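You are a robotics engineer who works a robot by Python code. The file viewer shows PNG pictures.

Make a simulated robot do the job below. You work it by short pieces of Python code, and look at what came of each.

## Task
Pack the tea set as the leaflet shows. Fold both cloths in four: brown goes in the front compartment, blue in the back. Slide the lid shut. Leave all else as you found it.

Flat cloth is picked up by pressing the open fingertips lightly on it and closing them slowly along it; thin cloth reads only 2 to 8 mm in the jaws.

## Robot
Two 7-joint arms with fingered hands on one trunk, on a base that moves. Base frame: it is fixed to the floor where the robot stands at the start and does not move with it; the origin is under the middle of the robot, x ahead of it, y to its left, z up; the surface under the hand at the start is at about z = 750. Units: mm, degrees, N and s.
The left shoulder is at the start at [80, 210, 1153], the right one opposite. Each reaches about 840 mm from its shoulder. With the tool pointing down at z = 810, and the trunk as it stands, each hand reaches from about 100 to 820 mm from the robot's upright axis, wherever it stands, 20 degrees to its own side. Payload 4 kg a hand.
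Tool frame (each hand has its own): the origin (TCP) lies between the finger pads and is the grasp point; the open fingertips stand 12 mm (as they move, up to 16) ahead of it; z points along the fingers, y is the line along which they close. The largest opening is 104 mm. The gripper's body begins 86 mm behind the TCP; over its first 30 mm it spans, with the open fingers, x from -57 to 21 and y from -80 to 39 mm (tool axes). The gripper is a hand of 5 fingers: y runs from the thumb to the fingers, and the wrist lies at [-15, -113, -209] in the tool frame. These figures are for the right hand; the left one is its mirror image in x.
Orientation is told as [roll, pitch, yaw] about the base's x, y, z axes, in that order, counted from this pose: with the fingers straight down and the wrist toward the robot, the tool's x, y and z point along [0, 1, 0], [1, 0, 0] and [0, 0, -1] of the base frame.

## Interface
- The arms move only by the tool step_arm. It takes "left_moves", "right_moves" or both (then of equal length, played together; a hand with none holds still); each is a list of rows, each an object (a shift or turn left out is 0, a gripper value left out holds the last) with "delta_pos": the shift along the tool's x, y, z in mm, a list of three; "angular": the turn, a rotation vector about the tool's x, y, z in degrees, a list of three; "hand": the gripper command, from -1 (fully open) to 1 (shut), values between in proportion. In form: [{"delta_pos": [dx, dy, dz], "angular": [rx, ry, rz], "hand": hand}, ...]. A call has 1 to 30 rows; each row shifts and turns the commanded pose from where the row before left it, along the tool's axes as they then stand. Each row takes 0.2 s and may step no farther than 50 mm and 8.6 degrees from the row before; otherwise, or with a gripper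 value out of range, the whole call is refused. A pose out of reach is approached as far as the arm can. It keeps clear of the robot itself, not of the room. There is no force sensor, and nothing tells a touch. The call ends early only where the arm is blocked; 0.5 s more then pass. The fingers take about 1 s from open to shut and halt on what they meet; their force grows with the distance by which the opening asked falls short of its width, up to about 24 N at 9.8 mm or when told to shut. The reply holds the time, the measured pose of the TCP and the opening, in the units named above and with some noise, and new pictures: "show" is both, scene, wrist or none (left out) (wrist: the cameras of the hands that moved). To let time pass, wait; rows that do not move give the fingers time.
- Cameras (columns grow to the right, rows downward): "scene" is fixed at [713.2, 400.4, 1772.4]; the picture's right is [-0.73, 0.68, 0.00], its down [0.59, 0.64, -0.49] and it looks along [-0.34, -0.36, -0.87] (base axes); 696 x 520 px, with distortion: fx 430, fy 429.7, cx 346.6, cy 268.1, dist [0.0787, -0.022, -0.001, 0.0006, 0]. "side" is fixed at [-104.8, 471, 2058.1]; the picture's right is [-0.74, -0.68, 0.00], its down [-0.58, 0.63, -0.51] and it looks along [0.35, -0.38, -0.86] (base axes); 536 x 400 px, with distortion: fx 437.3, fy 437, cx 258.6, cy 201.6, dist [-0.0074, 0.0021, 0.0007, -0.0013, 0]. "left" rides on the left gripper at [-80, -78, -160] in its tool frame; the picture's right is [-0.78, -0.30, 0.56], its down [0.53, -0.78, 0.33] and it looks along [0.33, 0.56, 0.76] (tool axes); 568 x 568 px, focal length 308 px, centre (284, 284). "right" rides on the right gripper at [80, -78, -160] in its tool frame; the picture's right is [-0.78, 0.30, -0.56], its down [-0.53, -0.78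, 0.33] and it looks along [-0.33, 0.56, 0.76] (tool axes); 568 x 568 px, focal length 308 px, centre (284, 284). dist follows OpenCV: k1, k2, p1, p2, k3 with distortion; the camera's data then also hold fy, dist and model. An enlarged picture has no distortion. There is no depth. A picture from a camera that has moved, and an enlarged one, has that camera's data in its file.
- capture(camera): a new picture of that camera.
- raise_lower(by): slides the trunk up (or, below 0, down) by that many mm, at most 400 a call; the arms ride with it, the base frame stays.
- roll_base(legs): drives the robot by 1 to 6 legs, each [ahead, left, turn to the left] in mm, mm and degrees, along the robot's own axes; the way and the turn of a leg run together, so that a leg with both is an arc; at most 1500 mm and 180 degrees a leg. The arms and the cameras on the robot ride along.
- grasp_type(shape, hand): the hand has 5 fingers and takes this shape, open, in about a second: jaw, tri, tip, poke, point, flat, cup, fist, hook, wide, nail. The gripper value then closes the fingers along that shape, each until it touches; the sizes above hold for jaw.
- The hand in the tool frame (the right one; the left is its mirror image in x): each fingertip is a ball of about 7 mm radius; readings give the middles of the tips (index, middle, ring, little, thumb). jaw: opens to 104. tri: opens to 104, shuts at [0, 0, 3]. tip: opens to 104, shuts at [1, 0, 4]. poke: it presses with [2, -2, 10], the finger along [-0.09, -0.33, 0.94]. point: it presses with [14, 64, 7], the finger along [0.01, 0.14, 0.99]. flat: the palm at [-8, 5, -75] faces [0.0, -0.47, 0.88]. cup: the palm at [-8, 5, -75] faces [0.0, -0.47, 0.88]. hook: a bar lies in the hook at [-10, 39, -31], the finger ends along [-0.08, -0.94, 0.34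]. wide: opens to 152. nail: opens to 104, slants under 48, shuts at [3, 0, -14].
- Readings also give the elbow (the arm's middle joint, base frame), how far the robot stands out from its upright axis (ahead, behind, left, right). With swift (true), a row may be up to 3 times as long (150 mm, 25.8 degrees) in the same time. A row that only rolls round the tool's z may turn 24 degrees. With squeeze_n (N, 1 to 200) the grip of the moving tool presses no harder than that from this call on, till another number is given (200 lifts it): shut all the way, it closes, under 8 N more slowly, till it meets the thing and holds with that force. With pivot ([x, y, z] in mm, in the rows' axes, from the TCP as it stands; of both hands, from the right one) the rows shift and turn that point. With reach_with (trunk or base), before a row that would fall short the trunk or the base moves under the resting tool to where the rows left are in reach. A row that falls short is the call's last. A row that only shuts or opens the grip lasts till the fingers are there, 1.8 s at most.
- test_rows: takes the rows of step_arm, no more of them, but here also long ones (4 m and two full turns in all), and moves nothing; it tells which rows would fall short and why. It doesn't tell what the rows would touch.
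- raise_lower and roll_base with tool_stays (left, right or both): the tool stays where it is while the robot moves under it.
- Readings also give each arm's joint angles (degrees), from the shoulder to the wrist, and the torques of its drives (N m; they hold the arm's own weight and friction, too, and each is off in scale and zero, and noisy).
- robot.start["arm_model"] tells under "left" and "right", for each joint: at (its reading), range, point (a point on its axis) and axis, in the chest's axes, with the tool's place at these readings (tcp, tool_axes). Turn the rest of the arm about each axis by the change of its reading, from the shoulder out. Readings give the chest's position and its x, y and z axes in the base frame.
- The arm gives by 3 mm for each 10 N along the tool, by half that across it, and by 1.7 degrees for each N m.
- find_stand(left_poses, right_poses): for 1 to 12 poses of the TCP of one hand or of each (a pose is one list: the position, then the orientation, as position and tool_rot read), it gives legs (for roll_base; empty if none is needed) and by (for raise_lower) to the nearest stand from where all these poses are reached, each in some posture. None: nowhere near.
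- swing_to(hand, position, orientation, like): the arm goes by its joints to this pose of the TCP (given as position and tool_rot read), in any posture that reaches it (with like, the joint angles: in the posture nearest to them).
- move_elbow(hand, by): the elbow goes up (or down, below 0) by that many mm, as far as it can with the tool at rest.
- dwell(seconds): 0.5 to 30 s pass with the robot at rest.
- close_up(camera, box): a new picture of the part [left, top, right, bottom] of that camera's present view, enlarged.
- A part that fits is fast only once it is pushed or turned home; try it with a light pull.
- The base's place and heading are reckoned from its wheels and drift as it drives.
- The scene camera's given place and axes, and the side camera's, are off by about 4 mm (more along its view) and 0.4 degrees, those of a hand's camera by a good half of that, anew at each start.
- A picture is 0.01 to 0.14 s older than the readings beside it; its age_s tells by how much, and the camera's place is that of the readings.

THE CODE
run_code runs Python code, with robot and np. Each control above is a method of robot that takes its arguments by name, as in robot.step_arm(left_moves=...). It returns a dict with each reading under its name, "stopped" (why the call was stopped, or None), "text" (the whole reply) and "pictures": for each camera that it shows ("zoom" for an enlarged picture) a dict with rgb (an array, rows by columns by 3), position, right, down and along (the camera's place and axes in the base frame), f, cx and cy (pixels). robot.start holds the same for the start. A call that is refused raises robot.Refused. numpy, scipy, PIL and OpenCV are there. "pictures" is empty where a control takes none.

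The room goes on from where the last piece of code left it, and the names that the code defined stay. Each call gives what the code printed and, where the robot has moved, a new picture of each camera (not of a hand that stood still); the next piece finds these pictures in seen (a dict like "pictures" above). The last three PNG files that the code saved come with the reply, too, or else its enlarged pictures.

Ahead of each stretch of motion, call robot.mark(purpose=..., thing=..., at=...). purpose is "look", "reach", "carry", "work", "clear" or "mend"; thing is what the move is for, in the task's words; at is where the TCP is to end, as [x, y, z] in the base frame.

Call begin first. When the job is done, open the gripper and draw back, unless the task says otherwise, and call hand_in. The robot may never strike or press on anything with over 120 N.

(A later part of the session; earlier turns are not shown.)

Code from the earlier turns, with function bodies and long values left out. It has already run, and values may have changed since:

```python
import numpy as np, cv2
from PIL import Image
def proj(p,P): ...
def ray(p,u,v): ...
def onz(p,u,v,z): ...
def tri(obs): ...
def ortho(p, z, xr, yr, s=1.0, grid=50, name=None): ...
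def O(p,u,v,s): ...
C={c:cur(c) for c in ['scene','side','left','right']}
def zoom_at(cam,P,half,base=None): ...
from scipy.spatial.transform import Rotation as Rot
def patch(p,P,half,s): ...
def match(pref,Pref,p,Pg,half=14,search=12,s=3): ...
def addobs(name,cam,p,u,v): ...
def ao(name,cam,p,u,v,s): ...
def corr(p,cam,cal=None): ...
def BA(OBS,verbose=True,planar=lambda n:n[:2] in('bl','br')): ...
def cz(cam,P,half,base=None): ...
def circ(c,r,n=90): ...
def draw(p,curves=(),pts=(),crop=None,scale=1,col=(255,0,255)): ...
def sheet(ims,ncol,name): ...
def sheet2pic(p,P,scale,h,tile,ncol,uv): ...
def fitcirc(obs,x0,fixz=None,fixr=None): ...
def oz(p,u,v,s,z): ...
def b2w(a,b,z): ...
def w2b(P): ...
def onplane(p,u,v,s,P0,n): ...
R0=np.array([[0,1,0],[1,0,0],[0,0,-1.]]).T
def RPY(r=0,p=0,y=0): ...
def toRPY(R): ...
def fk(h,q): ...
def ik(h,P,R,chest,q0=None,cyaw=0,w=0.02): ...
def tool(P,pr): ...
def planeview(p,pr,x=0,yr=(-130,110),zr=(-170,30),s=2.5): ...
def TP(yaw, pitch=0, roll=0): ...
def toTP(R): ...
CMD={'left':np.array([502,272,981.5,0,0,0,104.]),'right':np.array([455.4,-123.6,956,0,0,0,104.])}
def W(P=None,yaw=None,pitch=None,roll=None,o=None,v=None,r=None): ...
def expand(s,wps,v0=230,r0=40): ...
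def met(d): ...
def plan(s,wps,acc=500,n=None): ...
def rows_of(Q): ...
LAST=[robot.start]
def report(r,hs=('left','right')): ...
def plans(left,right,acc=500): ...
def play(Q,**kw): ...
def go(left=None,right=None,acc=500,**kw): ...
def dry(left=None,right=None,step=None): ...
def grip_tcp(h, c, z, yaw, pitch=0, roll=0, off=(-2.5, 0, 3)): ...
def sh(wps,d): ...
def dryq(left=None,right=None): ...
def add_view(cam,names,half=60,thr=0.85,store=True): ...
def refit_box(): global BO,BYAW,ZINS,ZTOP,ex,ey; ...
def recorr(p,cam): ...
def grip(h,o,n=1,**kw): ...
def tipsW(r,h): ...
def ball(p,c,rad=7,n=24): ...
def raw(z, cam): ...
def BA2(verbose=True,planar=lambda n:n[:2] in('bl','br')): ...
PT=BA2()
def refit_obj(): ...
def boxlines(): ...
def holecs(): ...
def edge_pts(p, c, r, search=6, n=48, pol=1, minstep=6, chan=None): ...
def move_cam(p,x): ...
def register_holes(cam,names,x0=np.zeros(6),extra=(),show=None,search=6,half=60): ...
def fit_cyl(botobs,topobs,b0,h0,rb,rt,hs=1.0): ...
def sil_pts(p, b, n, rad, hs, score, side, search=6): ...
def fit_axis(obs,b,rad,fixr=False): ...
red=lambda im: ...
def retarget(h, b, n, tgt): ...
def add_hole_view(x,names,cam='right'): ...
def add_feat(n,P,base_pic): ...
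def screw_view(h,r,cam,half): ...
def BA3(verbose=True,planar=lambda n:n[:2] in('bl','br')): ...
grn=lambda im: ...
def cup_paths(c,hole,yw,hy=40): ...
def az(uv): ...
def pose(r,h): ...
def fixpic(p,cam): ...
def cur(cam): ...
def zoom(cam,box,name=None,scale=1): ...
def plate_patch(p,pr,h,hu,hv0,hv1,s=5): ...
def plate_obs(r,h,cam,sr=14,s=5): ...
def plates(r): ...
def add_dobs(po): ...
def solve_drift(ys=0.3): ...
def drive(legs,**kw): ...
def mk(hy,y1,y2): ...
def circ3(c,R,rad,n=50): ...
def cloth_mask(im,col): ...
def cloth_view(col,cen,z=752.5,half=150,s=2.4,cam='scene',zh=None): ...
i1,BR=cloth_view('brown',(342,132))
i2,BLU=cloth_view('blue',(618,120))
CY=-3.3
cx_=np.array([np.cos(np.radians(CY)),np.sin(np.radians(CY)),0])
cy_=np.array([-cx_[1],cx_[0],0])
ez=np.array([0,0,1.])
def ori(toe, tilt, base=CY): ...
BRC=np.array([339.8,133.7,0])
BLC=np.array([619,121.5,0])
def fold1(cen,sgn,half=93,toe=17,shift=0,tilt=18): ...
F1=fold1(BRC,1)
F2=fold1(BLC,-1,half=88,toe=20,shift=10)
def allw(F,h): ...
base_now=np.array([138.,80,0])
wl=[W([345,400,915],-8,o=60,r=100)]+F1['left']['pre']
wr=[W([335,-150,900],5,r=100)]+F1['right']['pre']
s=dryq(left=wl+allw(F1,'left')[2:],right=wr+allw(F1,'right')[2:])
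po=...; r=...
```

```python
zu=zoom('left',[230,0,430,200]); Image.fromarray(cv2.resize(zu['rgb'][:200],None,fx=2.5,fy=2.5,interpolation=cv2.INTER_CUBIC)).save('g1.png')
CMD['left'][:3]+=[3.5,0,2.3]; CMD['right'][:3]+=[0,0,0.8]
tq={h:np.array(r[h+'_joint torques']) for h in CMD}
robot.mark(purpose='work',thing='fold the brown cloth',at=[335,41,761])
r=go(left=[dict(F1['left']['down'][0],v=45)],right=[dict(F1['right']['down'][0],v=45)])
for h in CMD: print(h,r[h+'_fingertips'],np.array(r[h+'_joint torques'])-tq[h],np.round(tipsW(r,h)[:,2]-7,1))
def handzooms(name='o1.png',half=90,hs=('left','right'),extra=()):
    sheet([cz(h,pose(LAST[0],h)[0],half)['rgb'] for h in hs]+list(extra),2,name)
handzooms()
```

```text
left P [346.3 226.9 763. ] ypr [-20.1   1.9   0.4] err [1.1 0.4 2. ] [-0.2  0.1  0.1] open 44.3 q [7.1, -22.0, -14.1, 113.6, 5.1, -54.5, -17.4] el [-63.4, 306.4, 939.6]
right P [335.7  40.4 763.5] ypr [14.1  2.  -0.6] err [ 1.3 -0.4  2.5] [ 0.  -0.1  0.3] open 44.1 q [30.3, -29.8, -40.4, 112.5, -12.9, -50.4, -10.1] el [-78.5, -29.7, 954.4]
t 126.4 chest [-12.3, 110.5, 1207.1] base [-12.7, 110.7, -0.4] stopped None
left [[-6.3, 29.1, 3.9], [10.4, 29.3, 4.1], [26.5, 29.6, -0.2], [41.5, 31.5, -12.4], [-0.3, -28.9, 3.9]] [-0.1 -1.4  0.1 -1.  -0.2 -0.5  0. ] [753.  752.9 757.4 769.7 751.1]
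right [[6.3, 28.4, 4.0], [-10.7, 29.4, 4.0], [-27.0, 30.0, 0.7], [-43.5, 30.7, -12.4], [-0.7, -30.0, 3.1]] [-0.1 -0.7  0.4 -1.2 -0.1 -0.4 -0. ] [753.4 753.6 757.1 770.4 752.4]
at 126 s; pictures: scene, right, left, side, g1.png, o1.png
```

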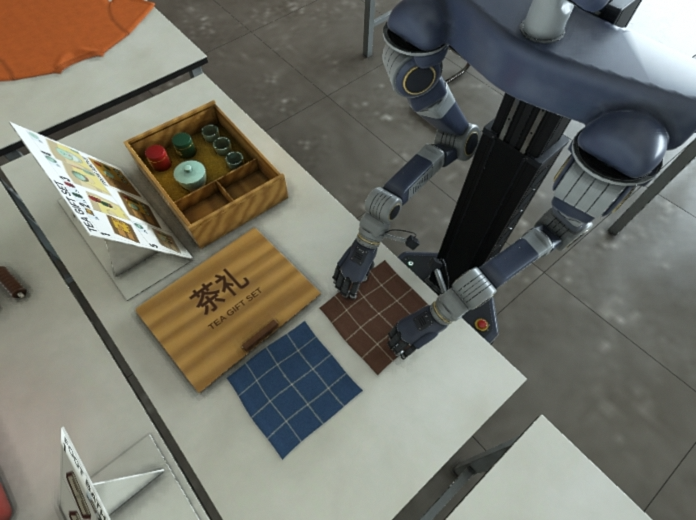

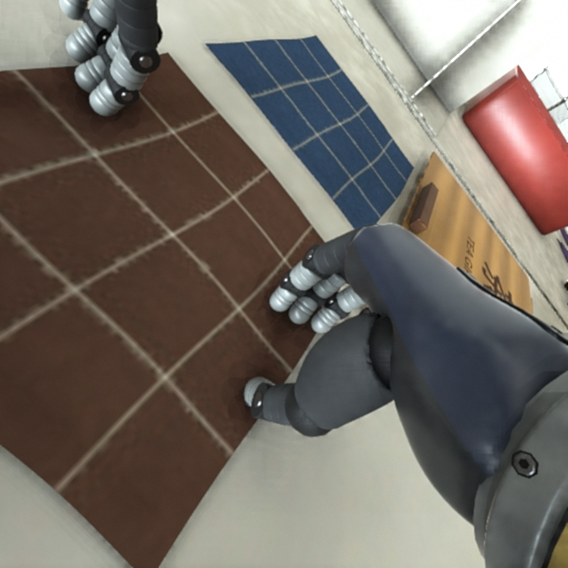

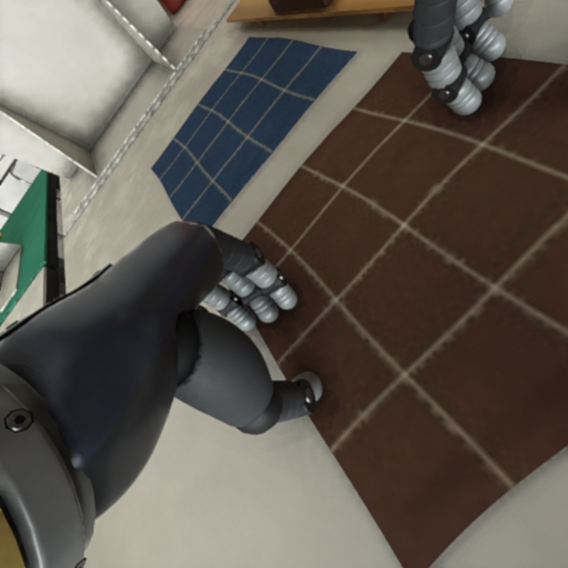

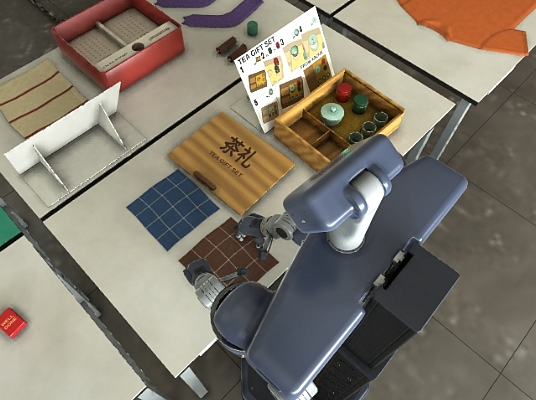

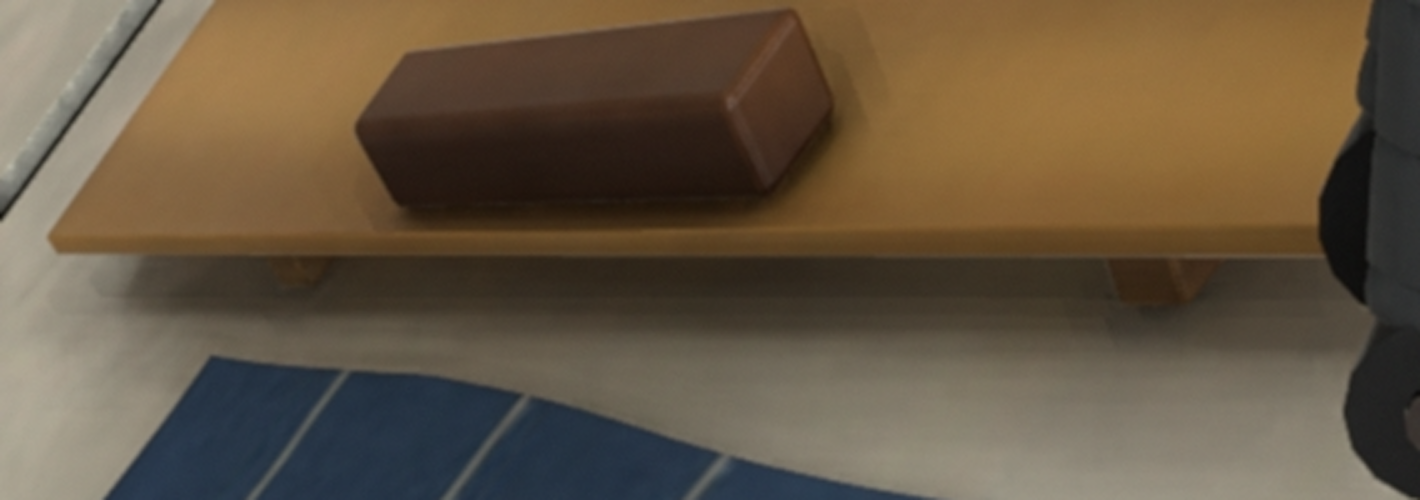

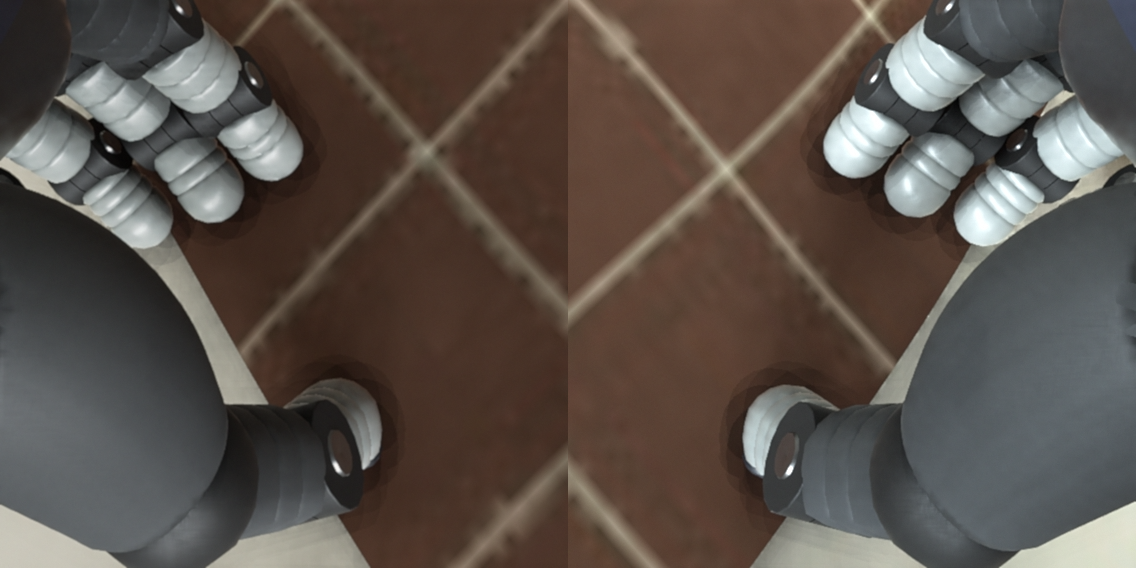

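```python
def pinch(hs,dz=0,dp=0,n=12,o=0,**kw):
    Q={}
    for h in hs:
        q=np.tile(CMD[h],(n+4,1)); q[1:,2]+=dz; q[1:,4]+=dp; q[2:n+3,6]=np.linspace(CMD[h][6],o,n+1); q[n+3:,6]=o; Q[h]=q
    r=play(Q,**kw)
    for h in hs: print(h,r[h+'_fingertips'],np.array(r[h+'_joint torques'])-tq[h],np.round(tipsW(r,h)[:,2]-7,1))
    return r
r=pinch(['left','right'],dz=-0.8,dp=-1.3,squeeze_n=15)
handzooms(extra=[cz('scene',[340,133,755],85)['rgb']])
```

```text
left P [345.8 227.7 762.2] ypr [-20.2   0.9   0.4] err [0.6 1.2 2. ] [-0.3 -0.2  0. ] open 5.2 q [7.2, -21.2, -14.4, 113.4, 4.6, -56.0, -16.7] el [-54.7, 309.5, 934.2]
right P [333.4  41.  762.7] ypr [14.   0.9 -0.2] err [-1.   0.2  2.5] [ 0.4 -0.2  0.2] open 10.1 q [30.9, -28.9, -41.1, 112.1, -12.8, -52.1, -9.7] el [-76.4, -30.4, 952.2]
t 132.3 chest [-12.3, 110.8, 1207.0] base [-12.7, 110.8, -0.4] stopped None
left [[-6.4, 9.3, 3.0], [11.8, 7.3, 1.7], [26.8, 5.7, 0.2], [43.3, 7.6, -12.0], [0.2, 1.9, -1.7]] [ 0.1 -1.7  0.3 -1.1 -0.2 -0.4 -0.1] [752.3 753.7 755.3 767.6 756.9]
right [[5.6, 11.3, 3.1], [-10.8, 10.4, 2.6], [-27.2, 7.5, 0.0], [-43.6, 9.2, -12.4], [0.5, -2.7, -0.6]] [-0.1 -0.5  1.  -0.6 -0.4 -0.3 -0.2] [752.8 753.3 755.9 768.4 756.3]
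at 132 s; pictures: scene, right, left, side, o1.png
```

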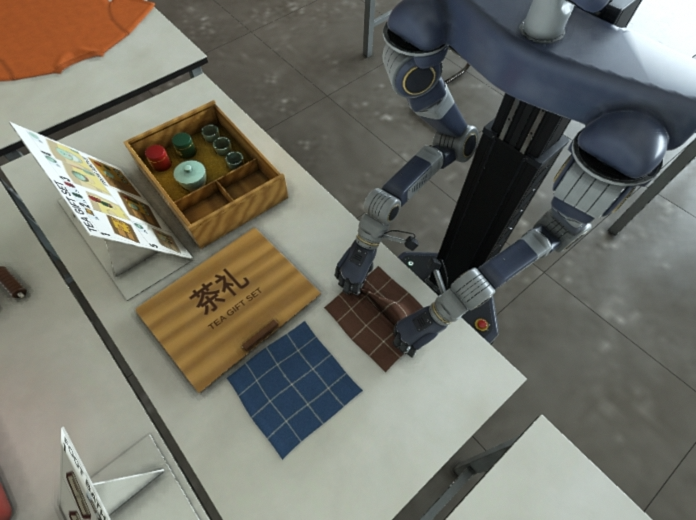

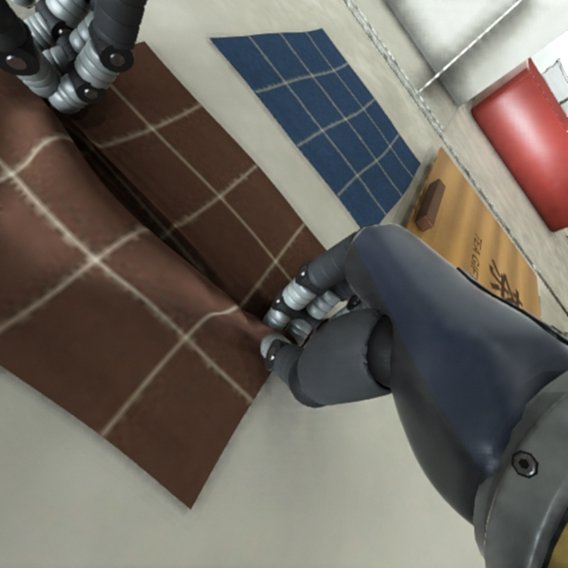

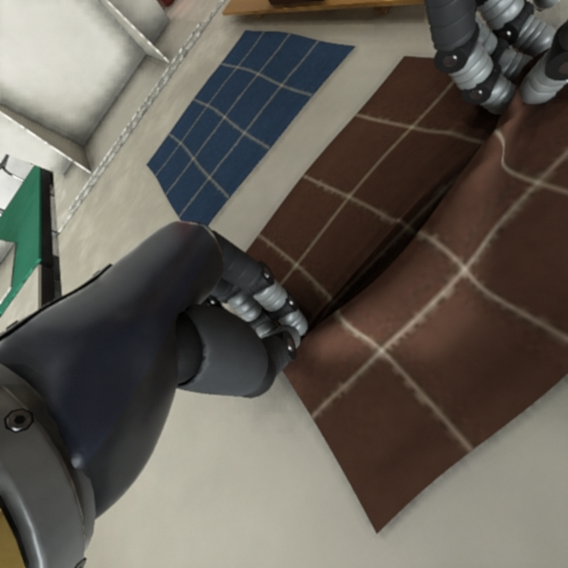

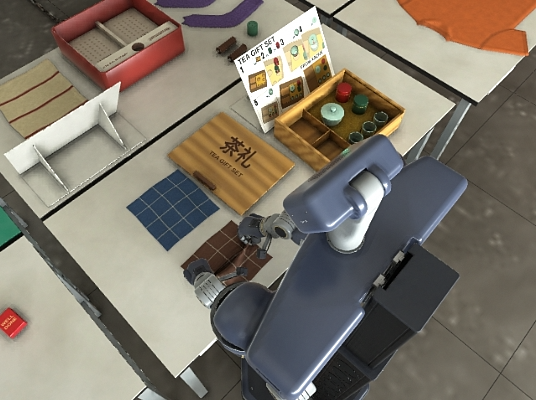

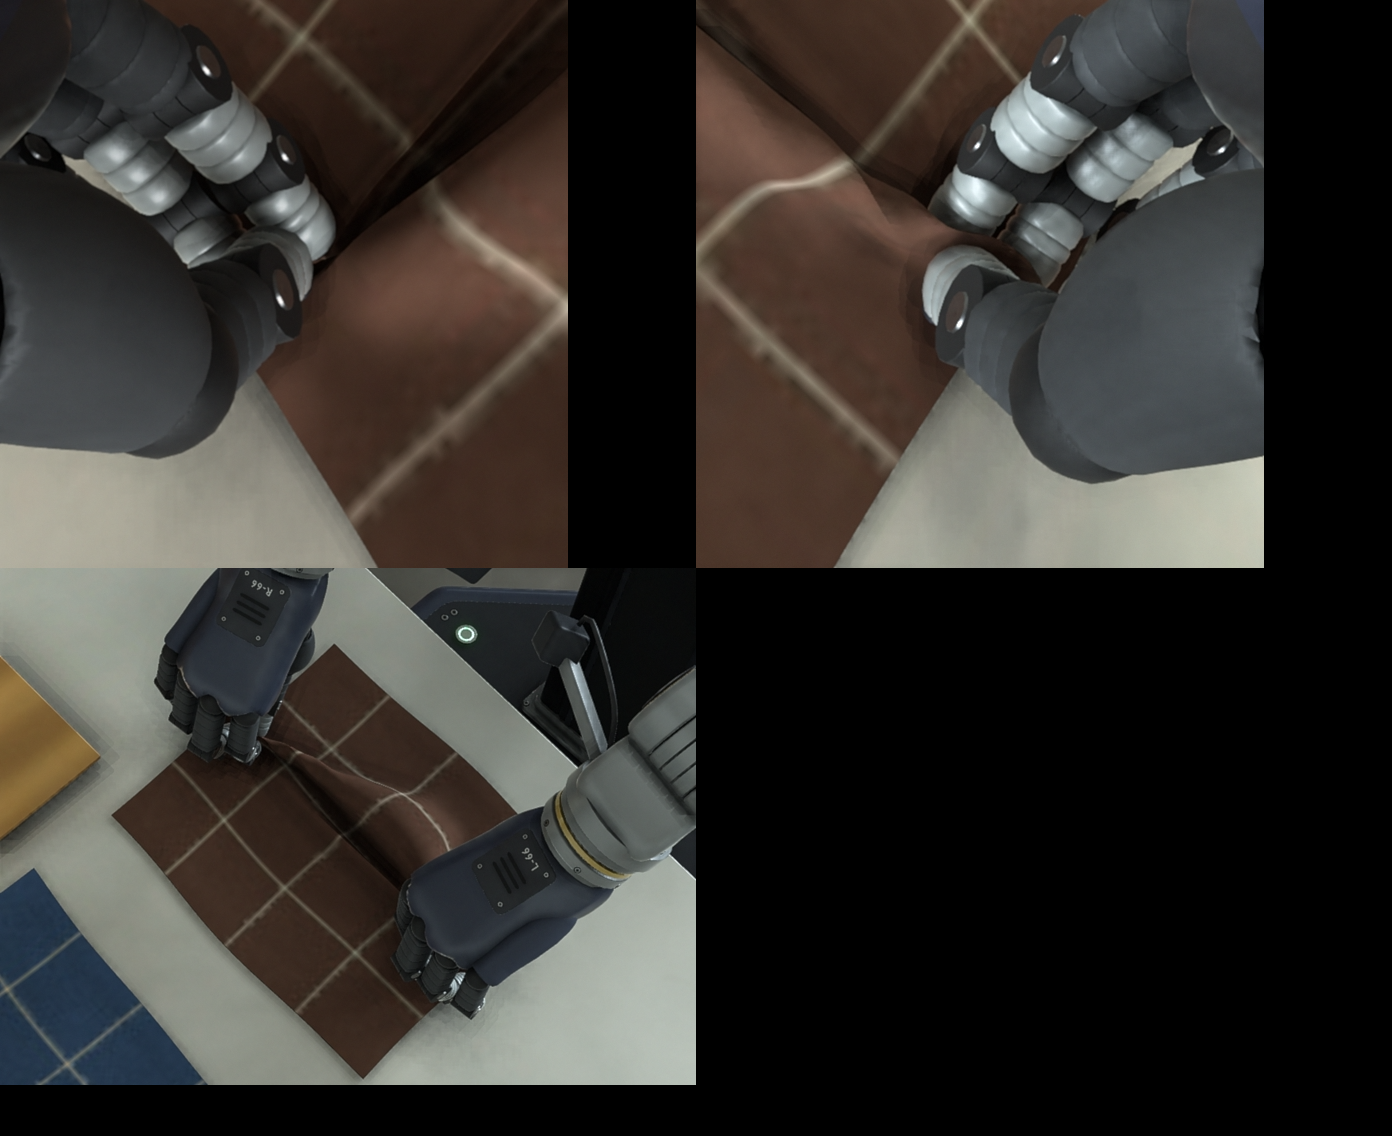

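```python
r=go(left=[W(CMD['left'][:3]+[-2,0,45],v=60)],right=[W(CMD['right'][:3]+[-2,0,45],v=60)])
for h in CMD: print(h,r[h+'_fingertips'])
handzooms(half=130,extra=[cz('scene',[340,133,775],85)['rgb'],cz('side',[340,133,775],60)['rgb']])
```

```text
left P [344.4 226.4 804.9] ypr [-20.2   0.8   0.4] err [ 1.2 -0.1 -0.3] [-0.2 -0.1  0. ] open 0.0 q [6.9, -19.5, -15.6, 120.9, 3.2, -65.0, -14.2] el [-51.3, 314.1, 930.3]
right P [333.1  39.9 804.2] ypr [14.   0.9 -0.3] err [ 0.7 -0.9 -1. ] [ 0.3 -0.2  0.2] open 7.9 q [31.3, -27.9, -45.1, 119.6, -14.9, -61.1, -7.9] el [-72.1, -34.5, 946.4]
t 133.9 chest [-11.1, 109.4, 1207.1] base [-12.7, 110.7, -0.4] stopped None
left [[-6.6, 8.2, 4.8], [10.3, 4.5, 3.9], [27.5, 0.7, 0.2], [42.9, 3.6, -11.8], [0.1, -2.7, 1.6]]
right [[6.2, 10.2, 3.6], [-10.6, 8.1, 1.8], [-26.5, 6.1, 0.4], [-43.3, 8.6, -12.3], [0.5, -2.7, -0.6]]
at 134 s; pictures: scene, right, left, side, o1.png
```

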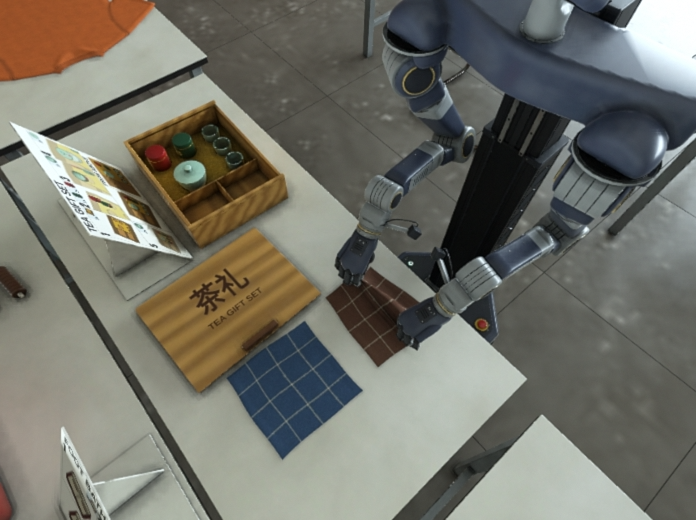

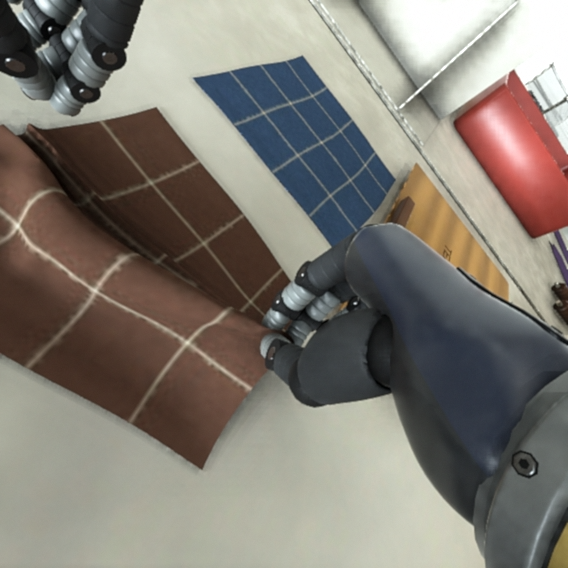

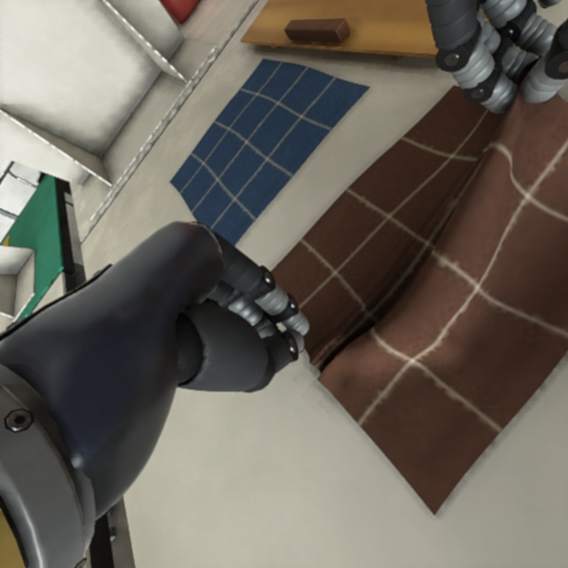

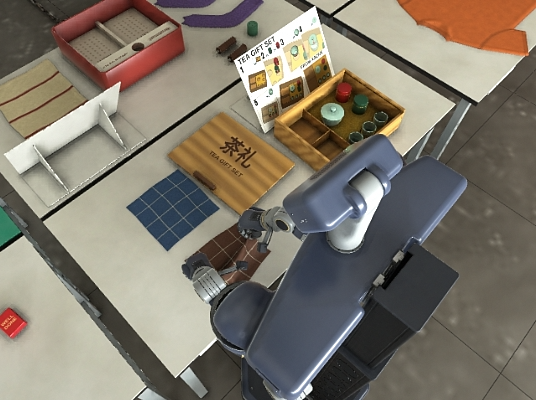

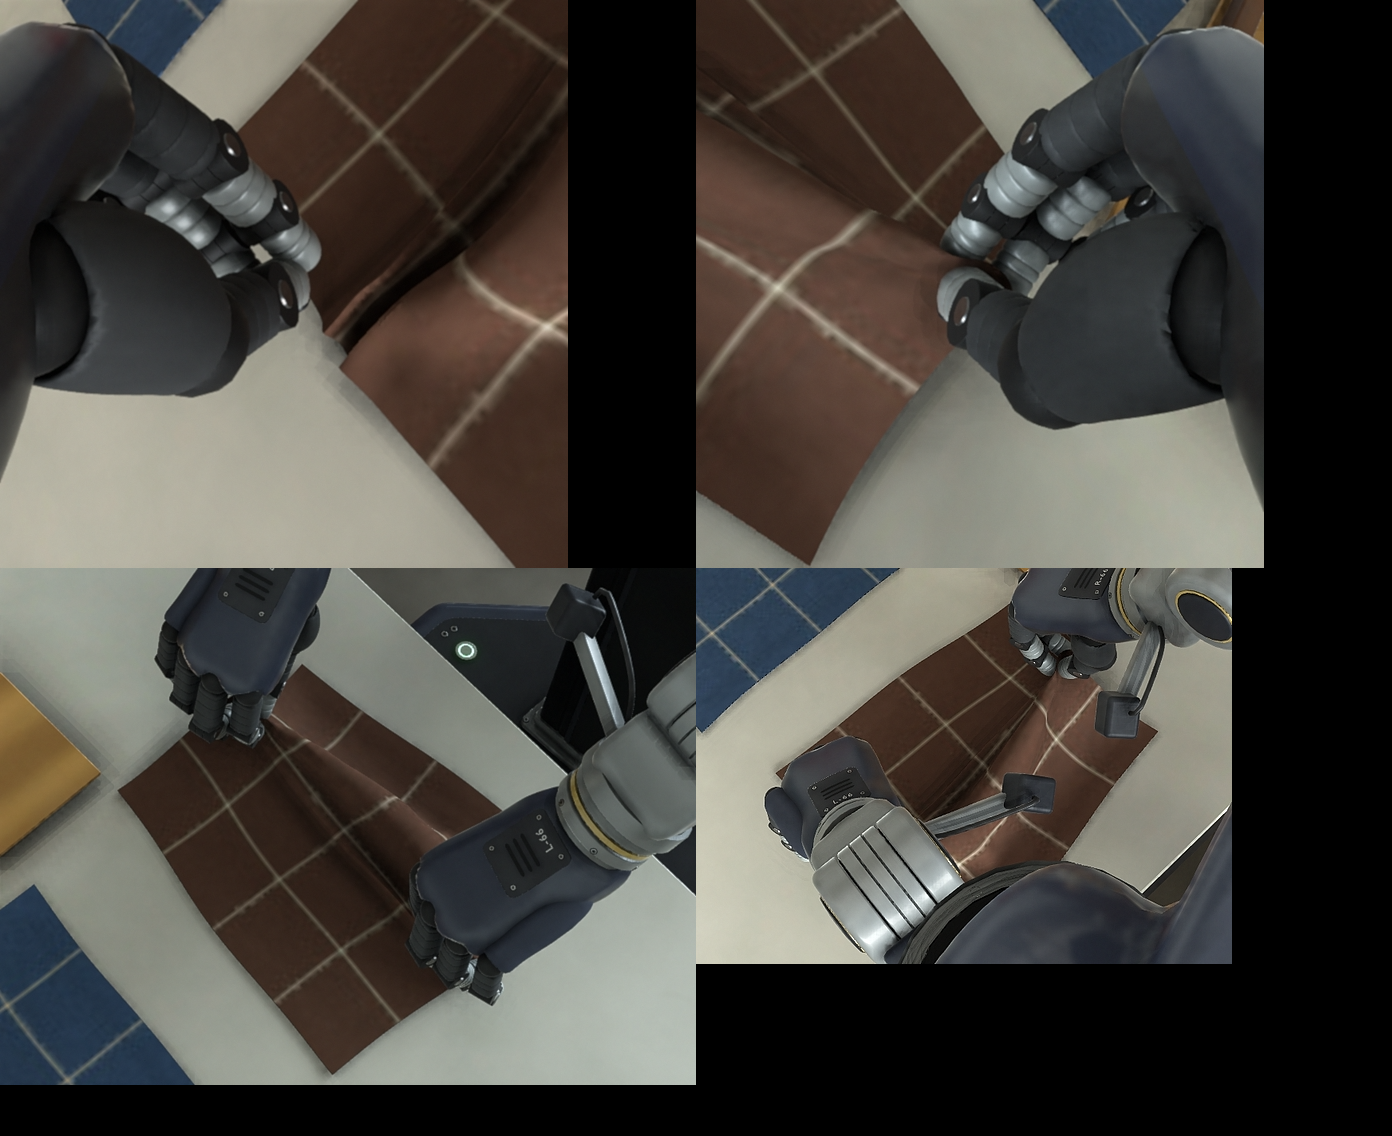

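```python
a=cz('left',[340,195,760],100); b_=cz('right',[340,195,760],100)
sheet([cv2.resize(cv2.convertScaleAbs(v['rgb'],alpha=1.7),None,fx=1.5,fy=1.5,interpolation=cv2.INTER_CUBIC) for v in(a,b_)],2,'o1.png')
sheet([cv2.convertScaleAbs(ortho(corr(cur(h),h),755,(230,470),(0,270),3,grid=20),alpha=1.5) for h in('left','right')],2,'o2.png')
```

```text
at 134 s; pictures: o1.png, o2.png
```

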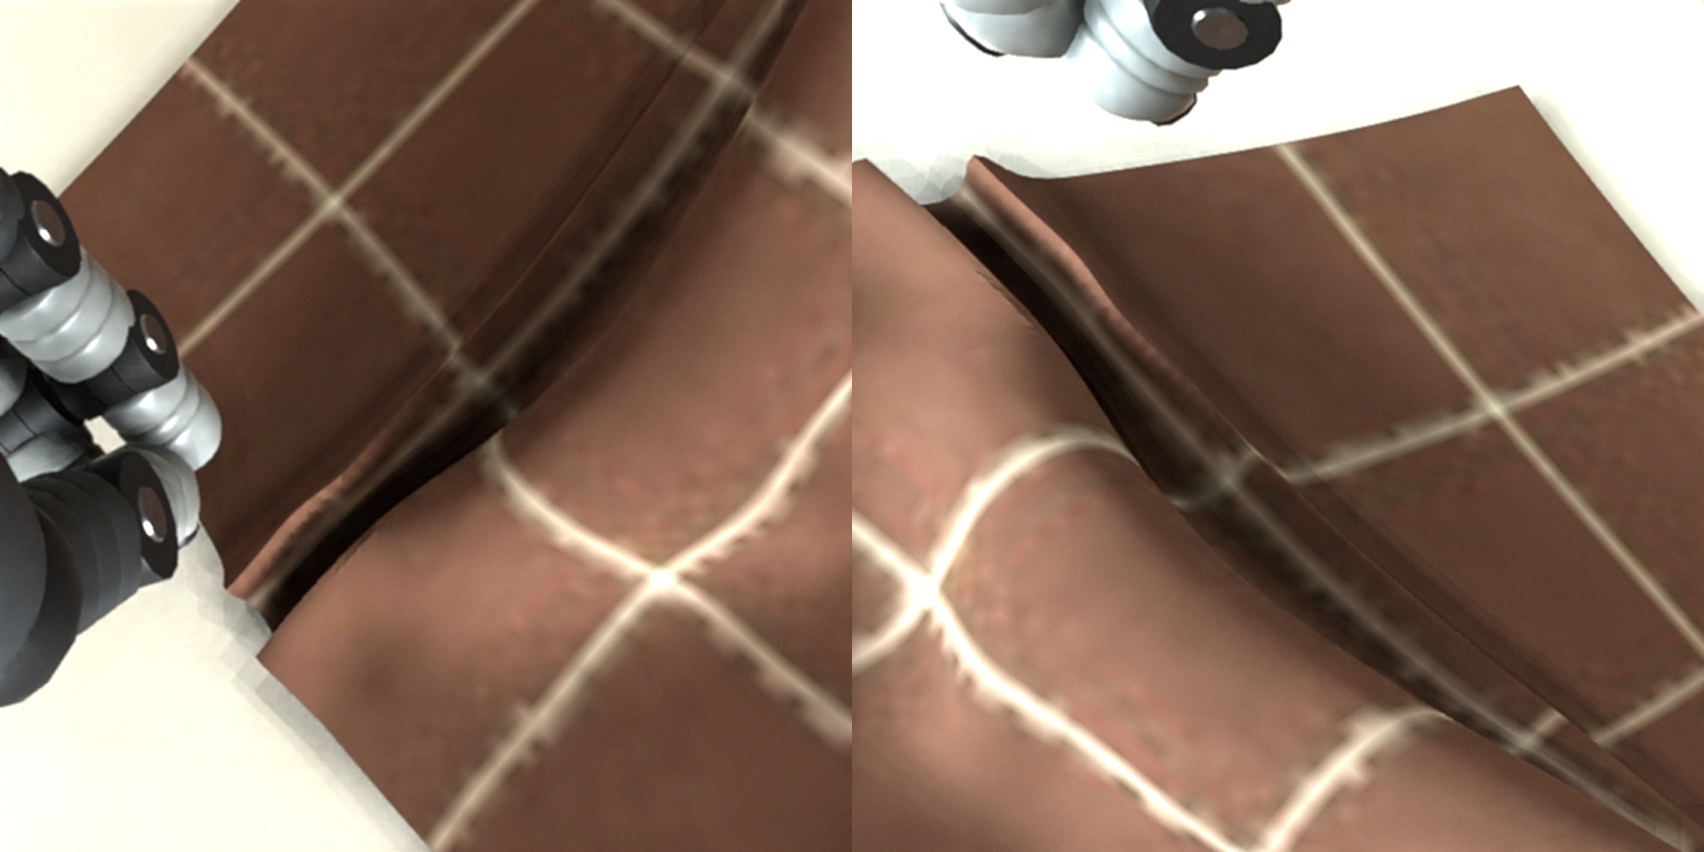

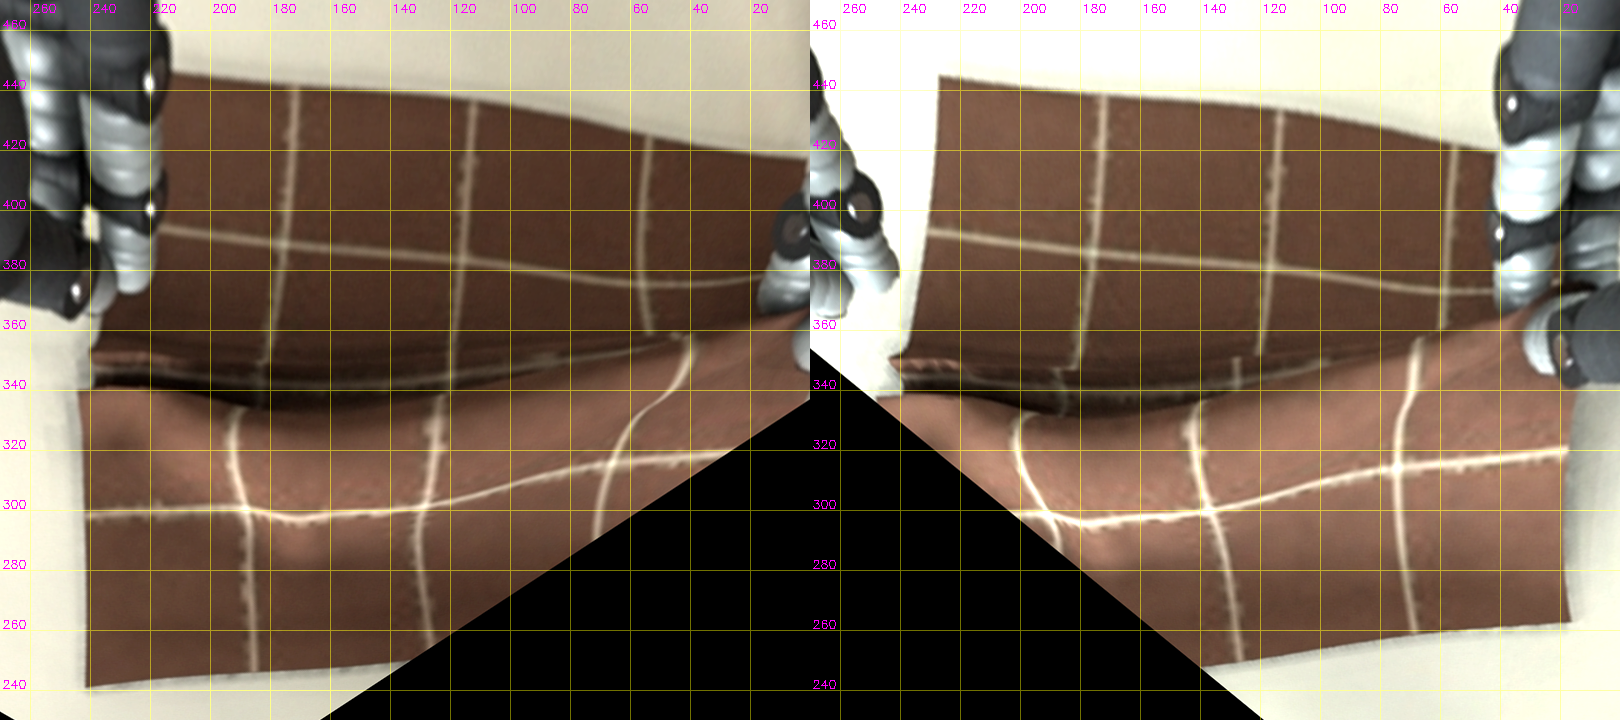

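```python
print('small ridge apex at edge',tri([O(a,228,590,1.5),O(b_,123,157,1.5)]),'mid line x y187',tri([O(a,478,385,1.5),O(b_,377,485,1.5)]),'near quarter',tri([O(a,662,580,1.5),O(b_,78,595,1.5)]))
pL=np.array([339,213,0.])
robot.mark(purpose='mend',thing='brown cloth',at=[339,213,761])
r=go(left=[W(pL+ez*785,*ori(-15,2.5),o=30,v=70,r=8),W(pL+ez*760.3,v=45)])
print(r['left_fingertips'],np.array(r['left_joint torques'])-tq['left'],np.round(tipsW(r,'left')[:,2]-7,1))
PL=pose(r,'left')[0]
sheet([cv2.convertScaleAbs(v['rgb'],alpha=1.5) for v in(cz('left',PL,80),cz('right',PL,80))],2,'o1.png')
```

```text
small ridge apex at edge (array([346.6, 237.8, 763.5]), [np.float64(0.849774208217758), np.float64(0.8497742082178839)]) mid line x y187 (array([340. , 184. , 756.9]), [np.float64(0.9351135754427211), np.float64(0.9351135754428124)]) near quarter (array([298.2, 188.2, 758.8]), [np.float64(0.7287221968778264), np.float64(0.72872219687781)])
left P [340.5 212.9 763.4] ypr [-18.3   2.3   0.5] err [ 1.5 -0.1  3.1] [-0.1  0.2 -0. ] open 29.3 q [8.1, -23.8, -18.6, 114.0, -0.7, -52.5, -11.6] el [-71.2, 307.0, 941.6]
t 135.6 chest [-12.0, 109.2, 1208.3] base [-12.7, 110.7, -0.4] stopped None
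[[-6.1, 22.3, 4.0], [10.6, 22.9, 4.1], [27.0, 22.9, -0.3], [42.2, 24.5, -11.7], [0.2, -22.8, 2.3]] [ 0.1 -1.8 -0.  -1.8 -0.3 -0.5 -0. ] [753.2 753.3 757.9 769.4 753.2]
at 136 s; pictures: scene, left, side, o1.png
```

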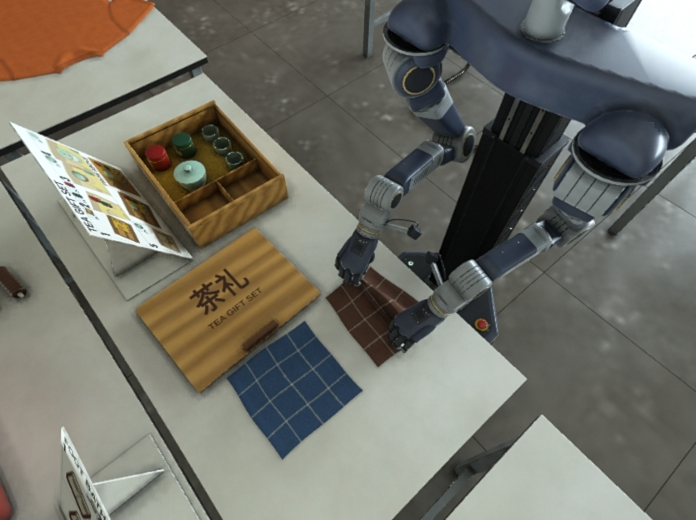

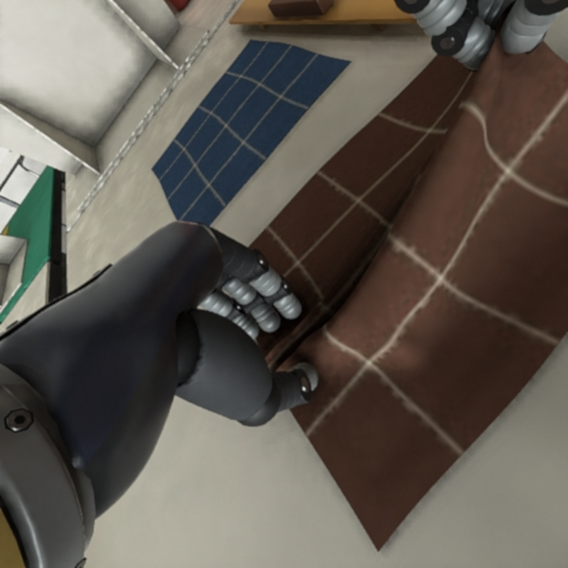

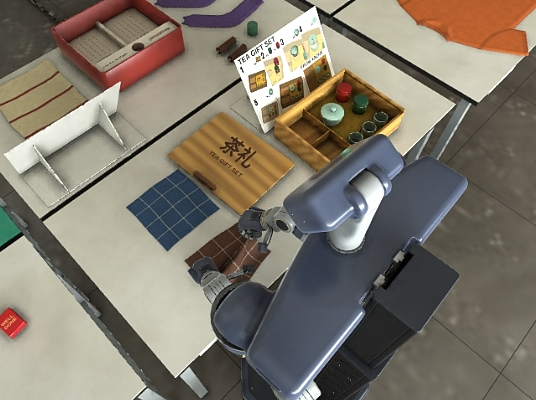

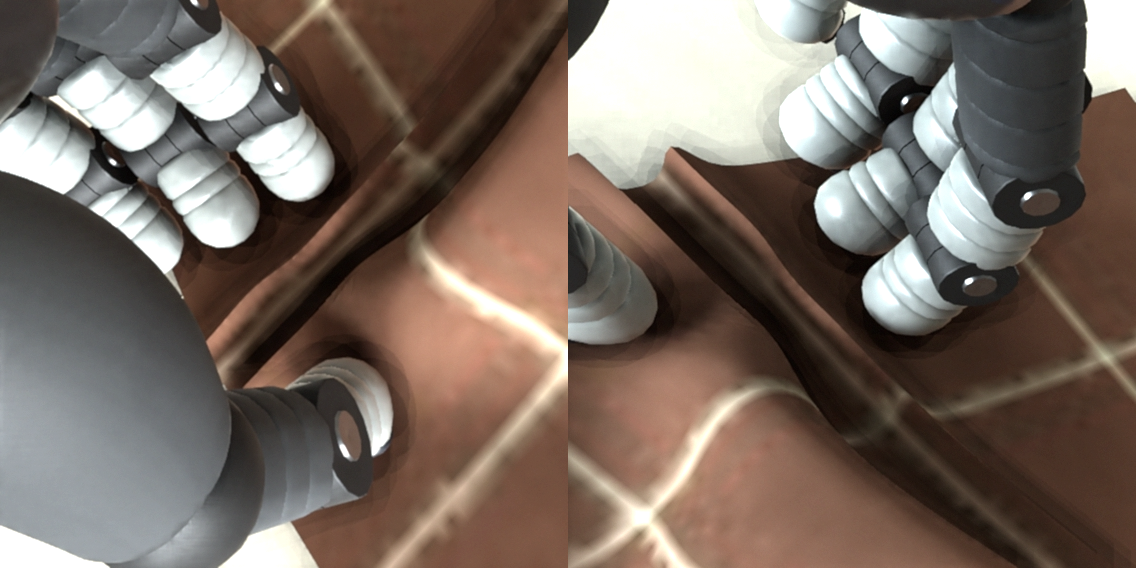

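```python
r=pinch(['left'],n=8,o=0,squeeze_n=7)
PL=pose(r,'left')[0]
sheet([cv2.convertScaleAbs(v['rgb'],alpha=1.5) for v in(cz('left',PL,80),cz('right',PL,80))],2,'o1.png')
```

```text
left P [339.6 213.5 761.1] ypr [-18.3   2.3   0.5] err [0.6 0.5 0.8] [-0.1  0.2 -0. ] open 8.0 q [8.1, -23.9, -18.5, 113.8, -0.7, -52.1, -11.7] el [-71.2, 307.0, 941.6]
t 138.6 chest [-11.4, 108.9, 1208.0] base [-12.7, 110.7, -0.4] stopped None
left [[-6.3, 8.3, 3.2], [10.8, 10.4, 3.1], [27.1, 6.0, 0.3], [42.5, 7.5, -12.8], [-0.2, -6.4, 0.8]] [ 0.1 -1.7  0.2 -0.8 -0.2 -0.3 -0.1] [751.2 751.5 754.3 767.6 753. ]
at 139 s; pictures: scene, left, side, o1.png
```

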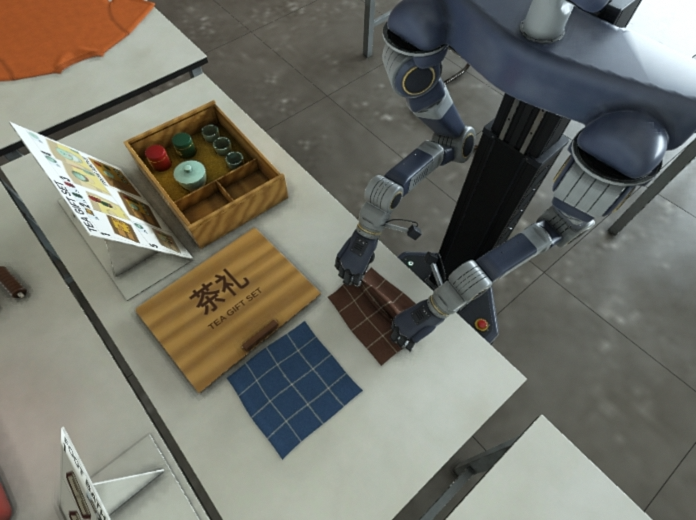

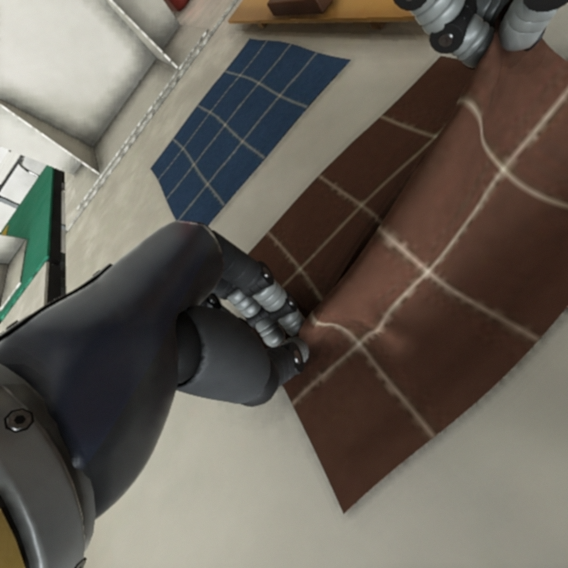

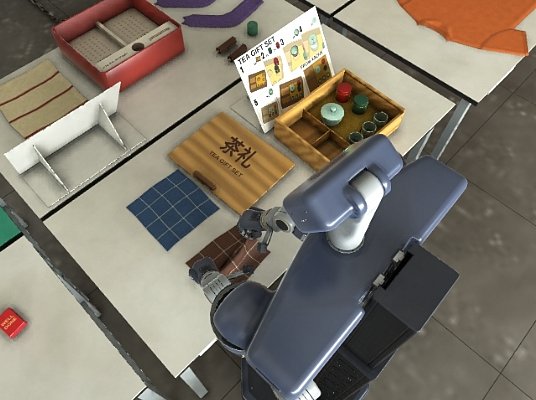

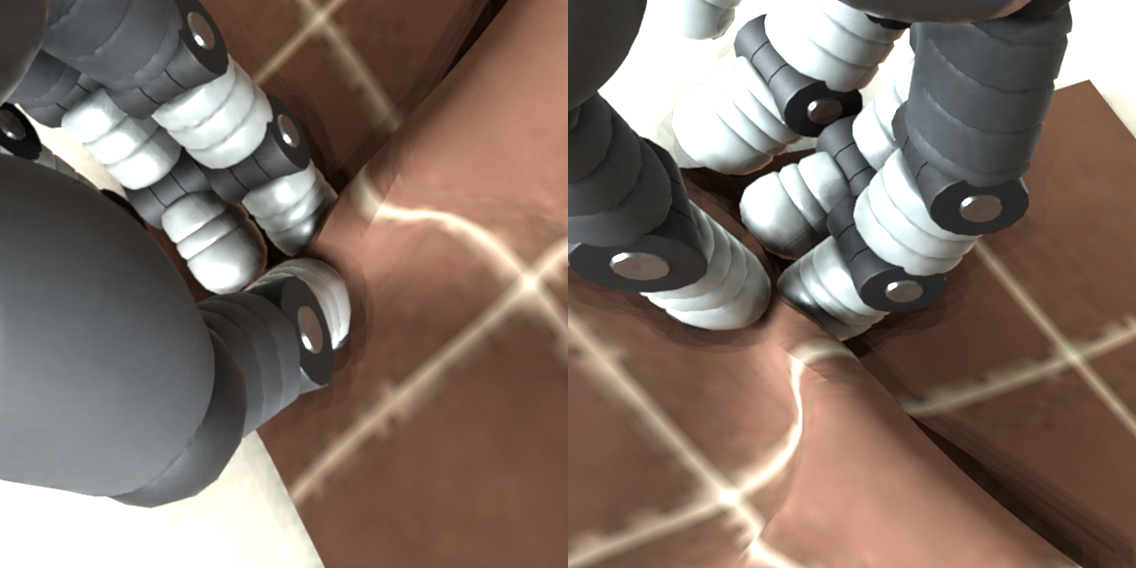

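```python
r=go(left=[W(CMD['left'][:3]+[0,0,12],v=30,r=3),W(CMD['left'][:3]+[0,0,45],v=60)],squeeze_n=12)
print(r['left_fingertips'])
PL=pose(r,'left')[0]; PR=pose(r,'right')[0]
sheet([cv2.convertScaleAbs(v['rgb'],alpha=1.5) for v in(cz('left',PL,80),cz('right',PL,80),cz('left',PR,80),cz('right',PR,80))],2,'o1.png')
```

```text
left P [339.5 213.5 806. ] ypr [-18.3   2.3   0.5] err [0.5 0.5 0.7] [-0.1  0.2 -0. ] open 2.0 q [7.9, -22.1, -20.1, 121.5, -2.0, -61.6, -9.7] el [-61.8, 307.7, 939.0]
t 140.1 chest [-11.2, 109.0, 1208.0] base [-12.7, 110.7, -0.4] stopped None
[[-4.7, 8.1, 4.3], [11.3, 6.9, 4.3], [27.1, 2.1, 0.3], [43.3, 3.8, -11.7], [-0.4, -5.0, 1.9]]
at 140 s; pictures: scene, left, side, o1.png
```

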